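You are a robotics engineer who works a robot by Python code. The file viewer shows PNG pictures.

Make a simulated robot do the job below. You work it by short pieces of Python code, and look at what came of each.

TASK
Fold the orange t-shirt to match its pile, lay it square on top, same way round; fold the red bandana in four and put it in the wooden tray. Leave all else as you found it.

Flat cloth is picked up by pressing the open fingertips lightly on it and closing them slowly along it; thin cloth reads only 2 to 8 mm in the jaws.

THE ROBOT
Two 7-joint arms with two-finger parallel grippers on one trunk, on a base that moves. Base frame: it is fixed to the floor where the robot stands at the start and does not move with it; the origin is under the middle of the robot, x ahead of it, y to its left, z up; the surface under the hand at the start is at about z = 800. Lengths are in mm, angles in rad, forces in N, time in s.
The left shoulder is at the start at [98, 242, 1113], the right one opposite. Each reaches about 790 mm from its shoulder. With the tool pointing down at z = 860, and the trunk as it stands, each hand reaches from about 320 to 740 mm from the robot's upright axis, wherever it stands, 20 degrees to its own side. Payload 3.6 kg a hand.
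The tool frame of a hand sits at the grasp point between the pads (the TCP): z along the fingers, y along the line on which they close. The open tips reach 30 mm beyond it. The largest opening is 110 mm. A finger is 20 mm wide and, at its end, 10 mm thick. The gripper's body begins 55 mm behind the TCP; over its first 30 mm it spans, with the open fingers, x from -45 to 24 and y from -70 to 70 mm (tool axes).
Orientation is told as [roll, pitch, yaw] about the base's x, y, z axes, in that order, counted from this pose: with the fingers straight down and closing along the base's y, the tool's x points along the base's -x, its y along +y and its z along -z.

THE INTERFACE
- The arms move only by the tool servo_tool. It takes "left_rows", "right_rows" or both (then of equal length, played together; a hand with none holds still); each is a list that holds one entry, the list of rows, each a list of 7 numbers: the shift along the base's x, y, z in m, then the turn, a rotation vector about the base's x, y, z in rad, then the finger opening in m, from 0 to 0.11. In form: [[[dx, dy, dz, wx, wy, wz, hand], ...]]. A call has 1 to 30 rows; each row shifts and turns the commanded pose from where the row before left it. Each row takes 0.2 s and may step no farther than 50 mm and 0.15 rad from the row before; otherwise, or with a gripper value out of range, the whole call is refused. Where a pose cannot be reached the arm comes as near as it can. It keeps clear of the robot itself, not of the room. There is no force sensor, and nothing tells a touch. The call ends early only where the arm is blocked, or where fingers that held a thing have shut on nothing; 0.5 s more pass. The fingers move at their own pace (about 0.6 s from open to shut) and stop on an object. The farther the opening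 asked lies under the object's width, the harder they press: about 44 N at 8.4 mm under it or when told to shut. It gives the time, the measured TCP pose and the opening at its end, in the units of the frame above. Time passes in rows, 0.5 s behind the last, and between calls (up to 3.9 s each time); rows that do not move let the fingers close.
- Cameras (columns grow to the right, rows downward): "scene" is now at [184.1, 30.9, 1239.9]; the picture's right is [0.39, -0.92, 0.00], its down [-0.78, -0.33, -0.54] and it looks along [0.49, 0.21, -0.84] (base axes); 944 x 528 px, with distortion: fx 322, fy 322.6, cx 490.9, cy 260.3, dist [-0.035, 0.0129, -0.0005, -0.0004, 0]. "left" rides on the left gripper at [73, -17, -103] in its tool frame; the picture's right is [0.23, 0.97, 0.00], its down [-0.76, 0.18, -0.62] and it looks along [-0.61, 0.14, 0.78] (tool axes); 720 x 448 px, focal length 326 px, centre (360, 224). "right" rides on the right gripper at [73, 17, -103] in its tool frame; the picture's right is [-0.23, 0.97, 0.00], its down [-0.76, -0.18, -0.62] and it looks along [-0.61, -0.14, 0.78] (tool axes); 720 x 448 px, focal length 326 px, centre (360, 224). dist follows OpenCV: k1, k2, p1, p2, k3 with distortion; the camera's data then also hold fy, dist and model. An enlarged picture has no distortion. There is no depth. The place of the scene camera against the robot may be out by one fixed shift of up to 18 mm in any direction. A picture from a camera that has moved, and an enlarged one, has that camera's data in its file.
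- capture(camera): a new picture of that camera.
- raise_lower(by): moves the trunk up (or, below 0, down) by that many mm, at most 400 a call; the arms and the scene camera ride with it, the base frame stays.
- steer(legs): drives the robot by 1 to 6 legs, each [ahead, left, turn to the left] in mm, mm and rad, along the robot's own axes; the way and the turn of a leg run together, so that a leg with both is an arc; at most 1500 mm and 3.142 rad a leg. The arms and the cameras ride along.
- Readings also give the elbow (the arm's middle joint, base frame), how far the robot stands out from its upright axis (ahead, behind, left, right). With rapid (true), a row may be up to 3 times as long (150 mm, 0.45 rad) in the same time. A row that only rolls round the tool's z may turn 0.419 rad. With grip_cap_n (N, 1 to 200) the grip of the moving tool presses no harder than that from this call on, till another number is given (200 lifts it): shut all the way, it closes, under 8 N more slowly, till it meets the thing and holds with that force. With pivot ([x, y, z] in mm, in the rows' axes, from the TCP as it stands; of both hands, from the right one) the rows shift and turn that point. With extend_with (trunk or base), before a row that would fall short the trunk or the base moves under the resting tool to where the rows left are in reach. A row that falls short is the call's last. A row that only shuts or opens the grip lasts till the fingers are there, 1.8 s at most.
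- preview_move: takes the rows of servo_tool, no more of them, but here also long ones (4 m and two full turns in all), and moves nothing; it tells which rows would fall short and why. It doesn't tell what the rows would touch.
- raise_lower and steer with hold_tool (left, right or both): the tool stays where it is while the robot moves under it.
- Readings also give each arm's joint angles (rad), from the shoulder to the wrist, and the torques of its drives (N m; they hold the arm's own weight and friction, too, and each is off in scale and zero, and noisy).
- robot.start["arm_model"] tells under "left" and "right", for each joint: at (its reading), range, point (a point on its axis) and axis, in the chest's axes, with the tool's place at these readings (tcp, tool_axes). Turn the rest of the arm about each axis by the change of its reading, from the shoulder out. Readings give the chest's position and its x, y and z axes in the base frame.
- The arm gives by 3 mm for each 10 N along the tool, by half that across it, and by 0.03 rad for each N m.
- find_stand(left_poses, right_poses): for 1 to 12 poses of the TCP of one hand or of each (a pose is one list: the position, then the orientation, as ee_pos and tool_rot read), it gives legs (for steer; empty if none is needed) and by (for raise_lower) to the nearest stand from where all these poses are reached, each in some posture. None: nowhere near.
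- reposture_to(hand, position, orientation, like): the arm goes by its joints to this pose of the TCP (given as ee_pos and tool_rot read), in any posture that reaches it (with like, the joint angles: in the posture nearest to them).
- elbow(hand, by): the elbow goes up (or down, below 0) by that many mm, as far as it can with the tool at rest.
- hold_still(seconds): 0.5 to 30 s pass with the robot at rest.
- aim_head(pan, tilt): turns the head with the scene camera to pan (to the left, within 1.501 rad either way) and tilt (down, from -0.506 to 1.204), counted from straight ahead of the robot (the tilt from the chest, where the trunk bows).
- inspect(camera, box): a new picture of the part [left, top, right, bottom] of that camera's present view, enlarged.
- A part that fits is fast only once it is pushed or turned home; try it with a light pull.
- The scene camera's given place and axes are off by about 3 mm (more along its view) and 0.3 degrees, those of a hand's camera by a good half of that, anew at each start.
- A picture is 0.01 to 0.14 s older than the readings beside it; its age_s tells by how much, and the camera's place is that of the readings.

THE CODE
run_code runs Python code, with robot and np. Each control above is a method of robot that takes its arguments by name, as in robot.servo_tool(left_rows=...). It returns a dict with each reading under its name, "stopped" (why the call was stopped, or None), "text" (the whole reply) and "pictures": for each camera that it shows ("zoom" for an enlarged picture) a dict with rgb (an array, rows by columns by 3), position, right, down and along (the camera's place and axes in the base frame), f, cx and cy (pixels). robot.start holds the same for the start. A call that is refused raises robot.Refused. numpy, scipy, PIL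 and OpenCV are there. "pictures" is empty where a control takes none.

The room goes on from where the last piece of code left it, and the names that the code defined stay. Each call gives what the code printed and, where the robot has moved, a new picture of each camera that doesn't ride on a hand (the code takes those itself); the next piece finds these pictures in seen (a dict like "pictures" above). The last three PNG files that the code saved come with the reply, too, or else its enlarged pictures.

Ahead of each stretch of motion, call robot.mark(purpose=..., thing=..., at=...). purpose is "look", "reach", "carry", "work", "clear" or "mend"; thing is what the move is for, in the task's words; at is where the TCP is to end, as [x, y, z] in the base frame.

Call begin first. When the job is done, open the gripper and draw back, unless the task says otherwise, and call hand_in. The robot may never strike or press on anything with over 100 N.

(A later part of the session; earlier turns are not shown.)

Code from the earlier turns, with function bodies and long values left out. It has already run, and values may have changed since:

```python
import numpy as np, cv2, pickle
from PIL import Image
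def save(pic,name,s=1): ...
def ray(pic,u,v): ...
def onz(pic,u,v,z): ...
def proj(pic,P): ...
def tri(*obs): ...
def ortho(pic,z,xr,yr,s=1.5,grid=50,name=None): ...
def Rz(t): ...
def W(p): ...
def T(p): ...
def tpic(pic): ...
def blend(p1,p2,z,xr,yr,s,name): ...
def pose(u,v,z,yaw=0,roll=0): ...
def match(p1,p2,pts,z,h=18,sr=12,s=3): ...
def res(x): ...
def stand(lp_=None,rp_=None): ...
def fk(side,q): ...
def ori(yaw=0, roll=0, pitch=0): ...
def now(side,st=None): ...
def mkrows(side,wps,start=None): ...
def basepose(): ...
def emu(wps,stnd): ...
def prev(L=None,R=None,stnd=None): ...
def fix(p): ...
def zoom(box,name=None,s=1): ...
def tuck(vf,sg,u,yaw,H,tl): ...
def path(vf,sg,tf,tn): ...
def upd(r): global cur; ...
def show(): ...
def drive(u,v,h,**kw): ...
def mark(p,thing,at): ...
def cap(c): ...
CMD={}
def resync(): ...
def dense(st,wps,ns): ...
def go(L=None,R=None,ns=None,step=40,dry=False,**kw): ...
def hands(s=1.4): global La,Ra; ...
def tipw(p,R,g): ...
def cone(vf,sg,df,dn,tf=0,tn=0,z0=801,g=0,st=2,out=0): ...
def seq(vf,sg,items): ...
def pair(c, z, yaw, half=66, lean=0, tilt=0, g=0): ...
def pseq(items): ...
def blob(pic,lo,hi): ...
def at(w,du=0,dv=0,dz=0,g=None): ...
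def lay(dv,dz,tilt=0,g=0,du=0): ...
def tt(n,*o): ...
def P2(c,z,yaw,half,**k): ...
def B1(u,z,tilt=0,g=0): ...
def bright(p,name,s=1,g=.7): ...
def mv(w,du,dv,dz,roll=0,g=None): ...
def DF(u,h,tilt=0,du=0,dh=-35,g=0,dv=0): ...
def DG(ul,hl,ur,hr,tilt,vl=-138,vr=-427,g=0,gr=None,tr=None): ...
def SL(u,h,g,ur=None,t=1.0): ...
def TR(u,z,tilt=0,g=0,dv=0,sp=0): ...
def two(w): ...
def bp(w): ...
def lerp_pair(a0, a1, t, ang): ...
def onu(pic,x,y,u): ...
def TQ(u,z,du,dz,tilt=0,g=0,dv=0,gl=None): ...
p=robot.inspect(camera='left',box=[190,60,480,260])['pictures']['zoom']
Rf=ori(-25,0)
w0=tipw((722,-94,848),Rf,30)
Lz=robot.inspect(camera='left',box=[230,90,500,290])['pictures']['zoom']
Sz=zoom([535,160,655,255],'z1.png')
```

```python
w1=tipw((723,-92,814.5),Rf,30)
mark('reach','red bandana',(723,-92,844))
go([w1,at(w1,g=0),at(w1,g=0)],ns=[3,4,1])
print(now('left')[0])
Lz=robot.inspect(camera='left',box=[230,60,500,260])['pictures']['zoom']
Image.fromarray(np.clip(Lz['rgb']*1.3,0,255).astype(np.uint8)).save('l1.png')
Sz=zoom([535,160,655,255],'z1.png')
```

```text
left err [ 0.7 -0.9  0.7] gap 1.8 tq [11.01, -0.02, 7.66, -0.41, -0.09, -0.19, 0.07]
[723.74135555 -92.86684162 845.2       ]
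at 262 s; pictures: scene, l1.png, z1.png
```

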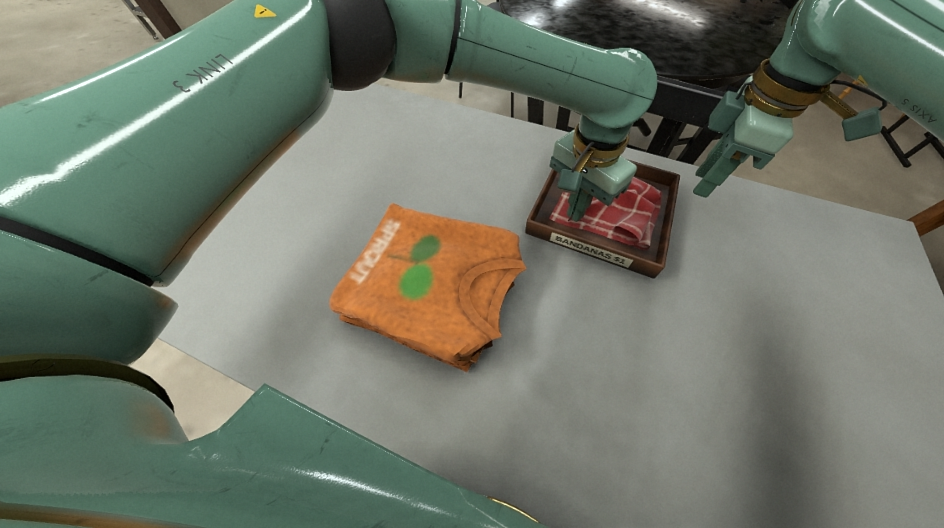

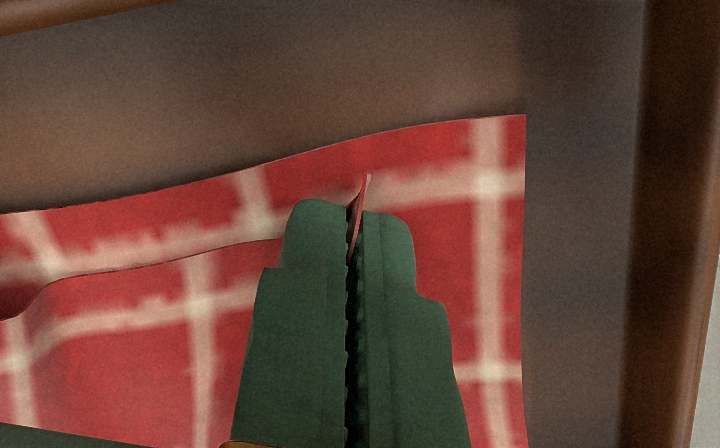

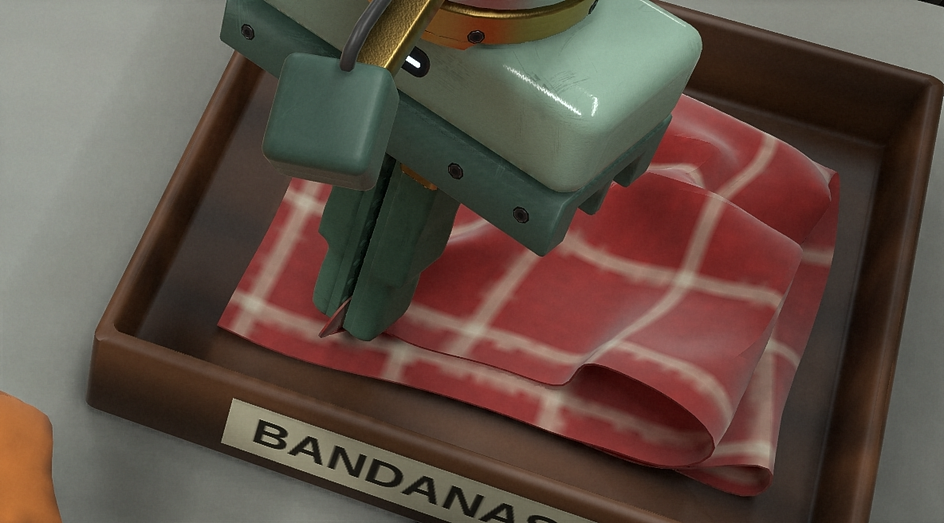

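```python
mark('work','red bandana',(721,-68,846))
w2=tipw((722,-80,822),ori(-25,0),0);w3=tipw((721,-68,817),ori(-25,3),0)
go([w2,w3],ns=[2,3])
print(now('left')[0])
Lz=robot.inspect(camera='left',box=[130,50,500,280])['pictures']['zoom']
Image.fromarray(np.clip(Lz['rgb']*1.3,0,255).astype(np.uint8)).save('l1.png')
Sz=zoom([520,150,680,265],'z1.png')
Rz_=robot.inspect(camera='right',box=[260,90,500,280])['pictures']['zoom']
Image.fromarray(np.clip(Rz_['rgb']*1.3,0,255).astype(np.uint8)).save('r1.png')
```

```text
left err [ 0.8 -0.3 -0.2] gap 1.8 tq [11.4, 0.63, 7.56, -0.33, -0.23, -0.21, 0.09]
[721.83886676 -69.89728489 846.8       ]
at 263 s; pictures: scene, l1.png, z1.png, r1.png
```

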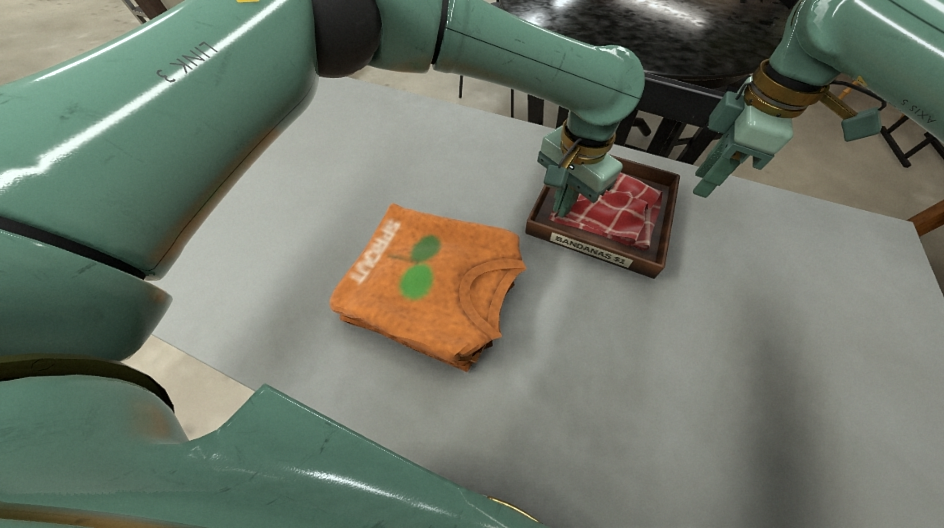

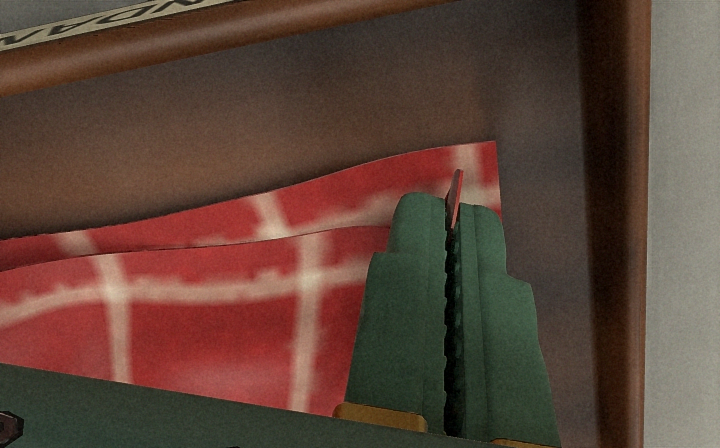

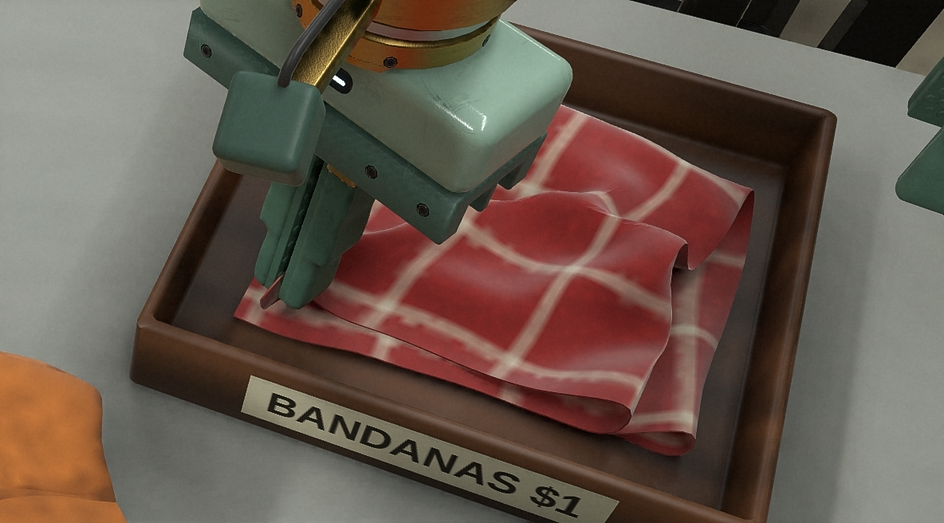

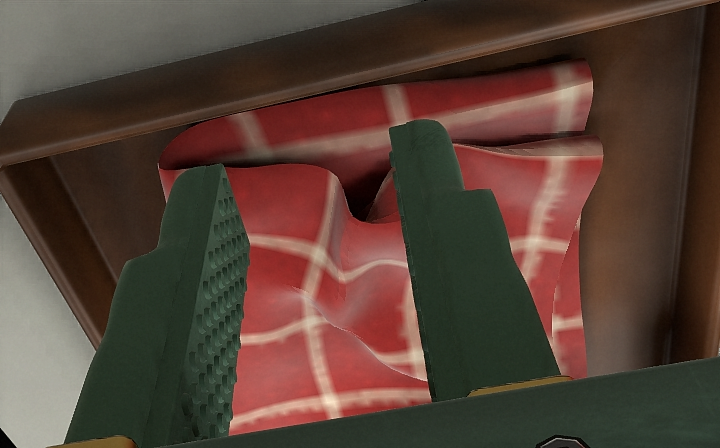

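```python
w4=tipw((714,-68,814),ori(-25,4),0)
mark('work','red bandana',(714,-70,844))
go([w4],ns=[2])
mark('clear','red bandana',(712,-72,925))
go([at(w4,g=15),at(w4,g=15),tipw((713,-68,845),ori(-25,4),16),tipw((705,-45,900),ori(-25,0),30)],ns=[2,1,2,2])
Sz=zoom([520,150,680,265],'z1.png')
ortho(tpic(Sz),812,(660,890),(-260,-20),4,20,'o1.png')
hands()
```

```text
left err [ 1.1 -0.7  0.3] gap 1.8 tq [10.35, -0.25, 7.14, -0.45, -0.19, -0.25, 0.09]
left err [ 1.1 -0.5  0.3] gap 30.4 tq [10.44, 0.25, 8.24, -0.91, -0.11, -0.17, 0.04]
at 267 s; pictures: scene, z1.png, o1.png, h.png
```

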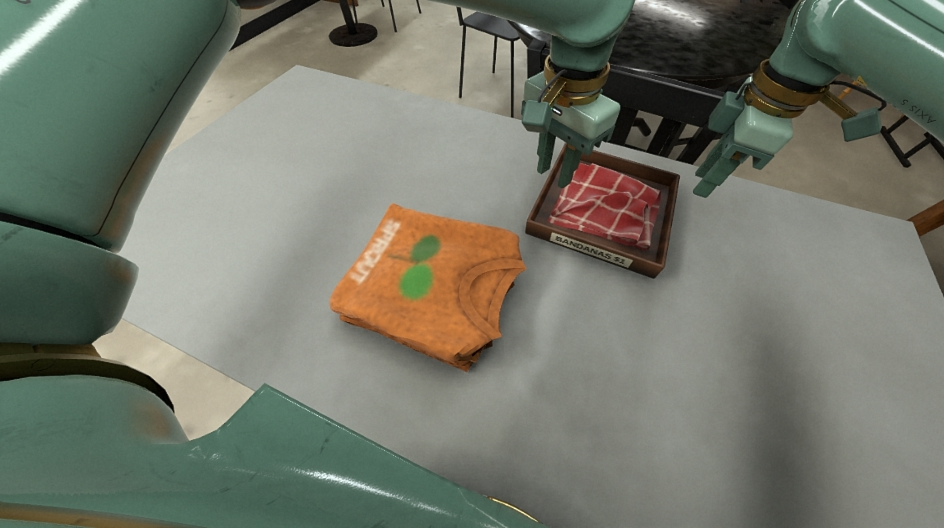

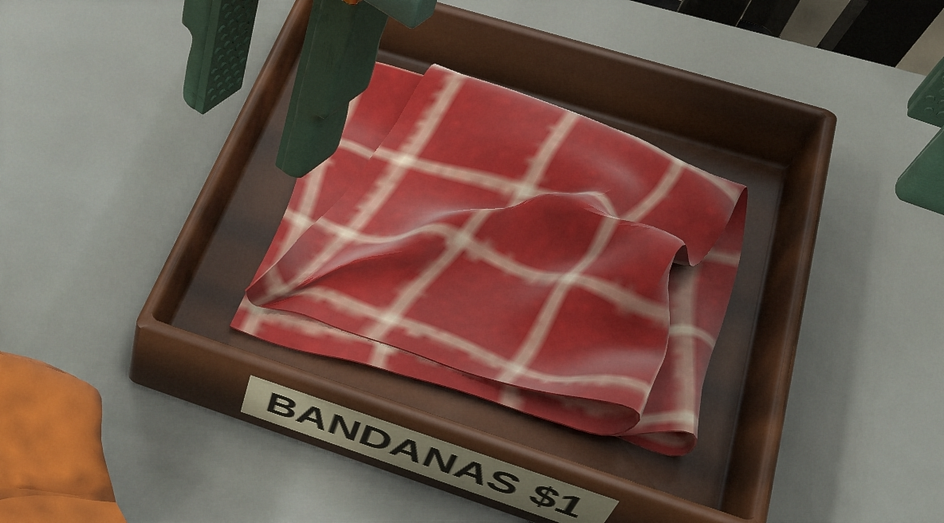

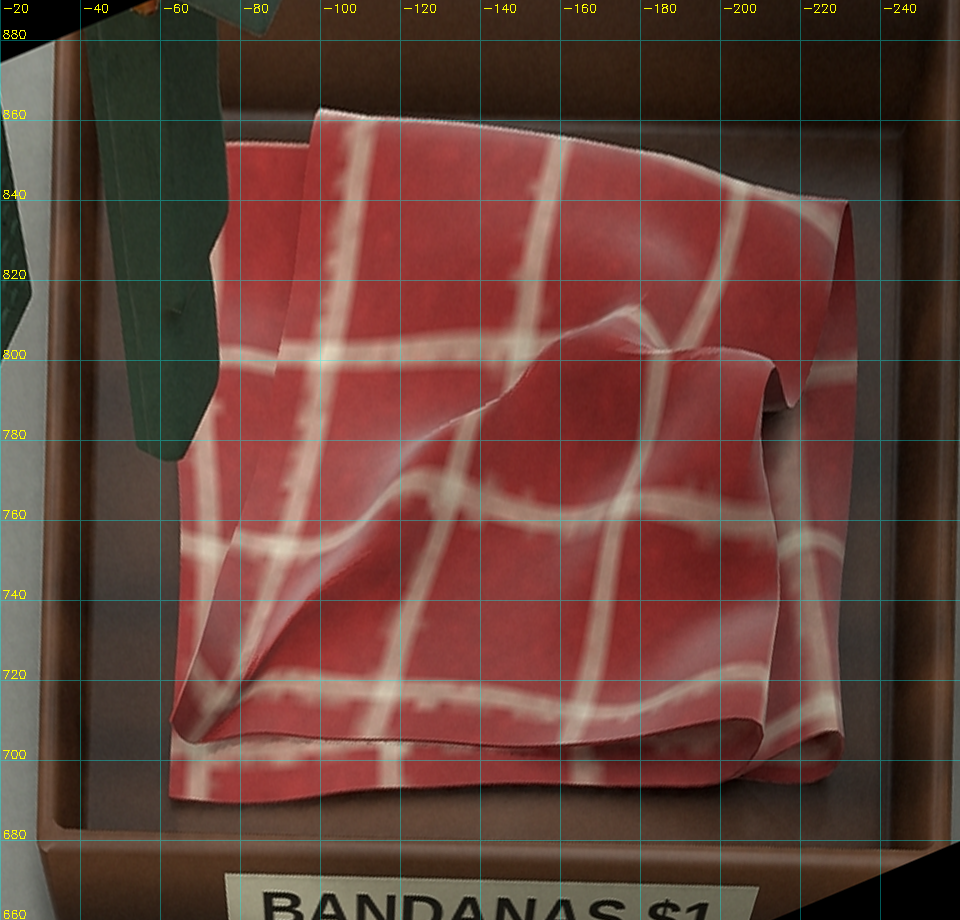

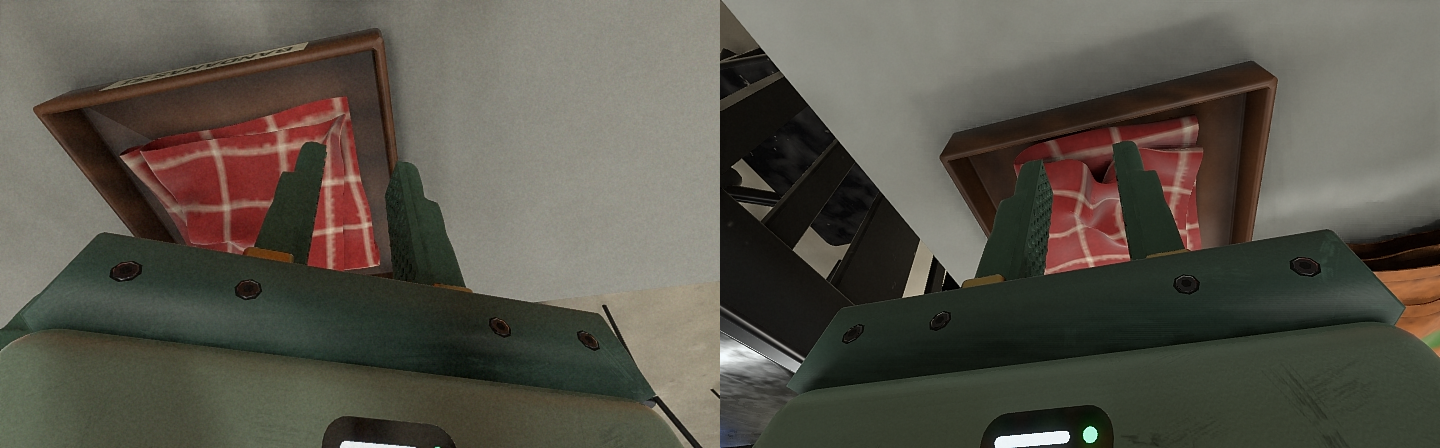

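```python
Rz_=robot.inspect(camera='right',box=[270,100,500,280])['pictures']['zoom']
Image.fromarray(np.clip(Rz_['rgb']*1.3,0,255).astype(np.uint8)).save('r1.png')
Lz=robot.inspect(camera='left',box=[100,70,420,290])['pictures']['zoom']
Image.fromarray(np.clip(Lz['rgb']*1.3,0,255).astype(np.uint8)).save('l1.png')
Sz2=zoom([590,165,670,255],'z1.png')
```

```text
at 267 s; pictures: r1.png, l1.png, z1.png
```

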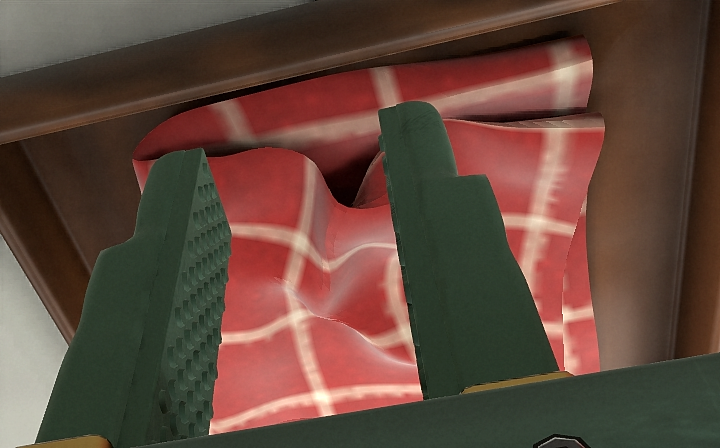

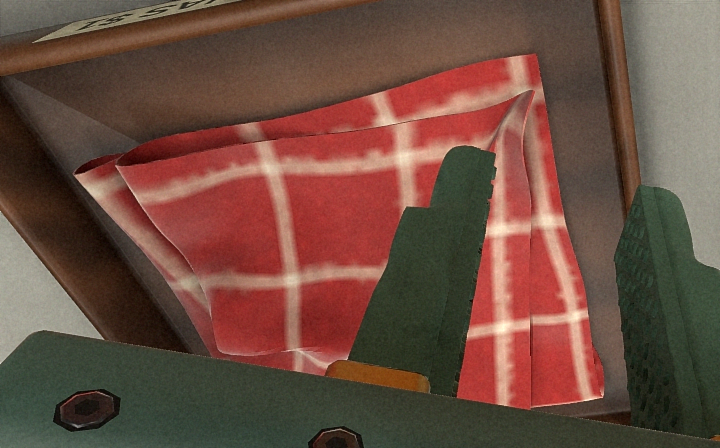

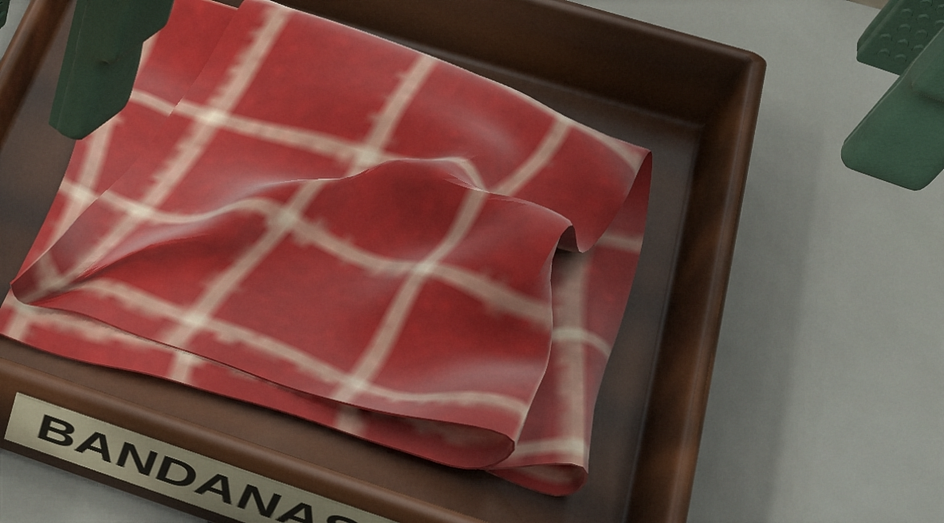

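```python
tt('crest',(Sz2,568,220),(Rz_,352,207))
tt('crest L',(Lz,220,352),(Rz_,352,207))
tt('X near',(Sz2,350,388),(Rz_,541,222)); tt('X near L',(Lz,273,167),(Rz_,541,222))
tt('fold corner',(Sz2,514,442),(Rz_,604,119)); tt('fold corner L',(Lz,118,157),(Rz_,604,119))
tt('low fold corner',(Sz2,584,470),(Rz_,588,38))
tt('centre',(Sz2,651,150),(Rz_,133,161))
tt('X far',(Sz2,372,158),(Rz_,300,318))
tt('valley',(Sz2,583,252),(Rz_,308,157))
```

```text
crest [ 776. -206.  835.] [1.8, 1.8]
crest L [ 779. -203.  834.] [1.1, 1.1]
X near [ 718. -163.  806.] [2.3, 2.3]
X near L [ 720. -160.  805.] [0.9, 0.9]
fold corner [ 702. -207.  821.] [1.6, 1.6]
fold corner L [ 701. -204.  818.] [0.3, 0.3]
low fold corner [ 705. -229.  814.] [0.7, 0.7]
centre [ 836. -229.  819.] [3.5, 3.5]
X far [ 805. -150.  814.] [3.4, 3.4]
valley [ 786. -215.  817.] [3.0, 3.0]
at 267 s; pictures: none, as the robot has not moved
```

```python
wl=tipw((640,60,985),ori(-25,0),80);wr=tipw((690,-340,985),ori(75,0),80)
r=robot.preview_move(left_rows=[mkrows('left',dense(CMD['left'],[wl],[5]),CMD['left'][:2])],right_rows=[mkrows('right',dense(CMD['right'],[wr],[5]),CMD['right'][:2])])
print(r['text'])
if 'every row is in reach' in r['text']:
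    mark('clear','red bandana',(640,60,1015))
    go([wl],[wr],ns=[5])
    Sz=zoom([510,130,700,290],'z1.png')
    Sp=zoom([310,180,550,390],'z2.png')
    ortho(tpic(Sp),862,(380,660),(-100,200),3,50,'o1.png')
```

```text
every row is in reach
left err [ 1.1 -0.5 -0.6] gap 80.5 tq [8.16, -2.43, 8.06, -1.24, 0.0, -0.28, 0.07]
right err [0.1 1.1 1. ] gap 79.8 tq [12.83, -0.44, 6.9, -0.13, 0.21, -0.11, -0.11]
at 268 s; pictures: scene, z1.png, z2.png, o1.png
```

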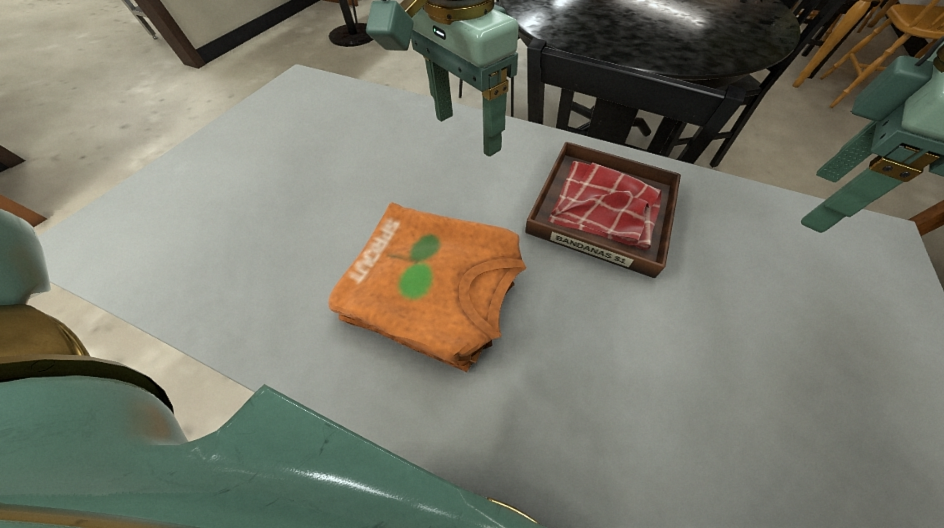

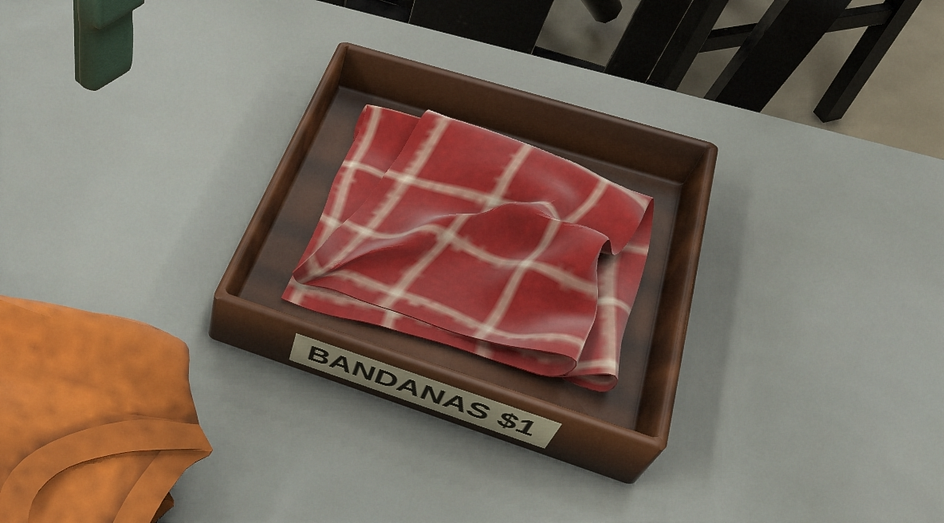

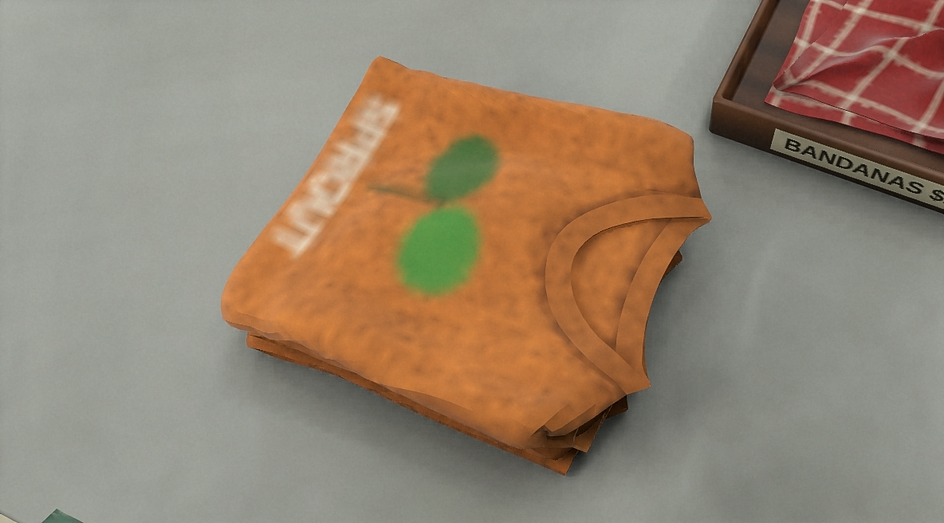

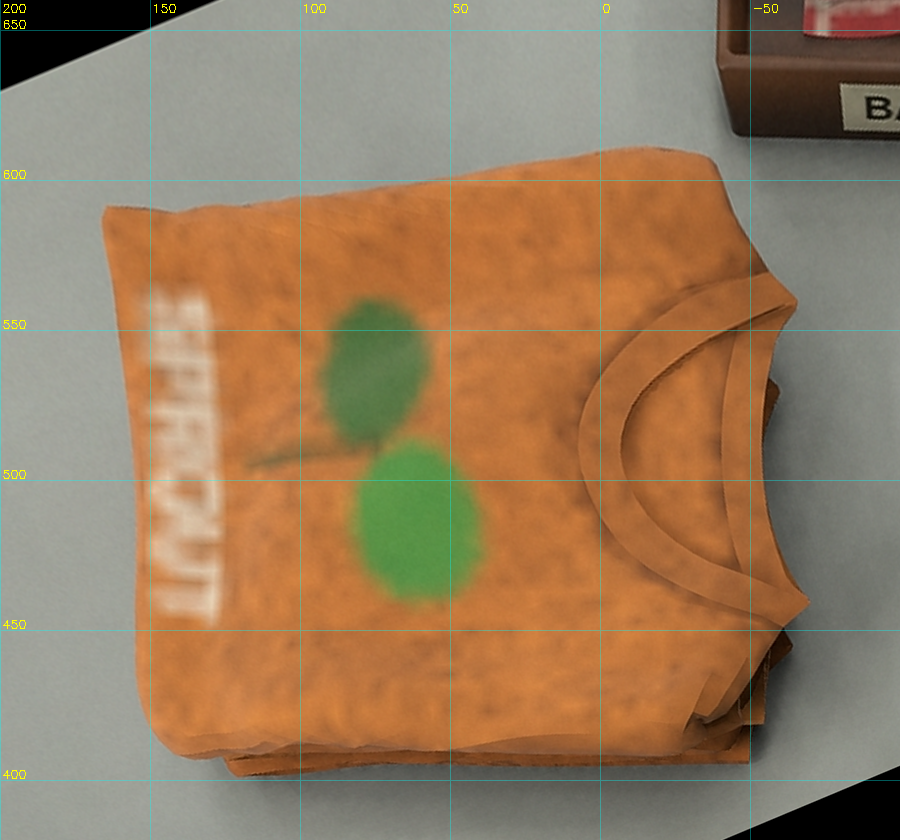

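Request:
hand_in()

```text
Handed in.
```

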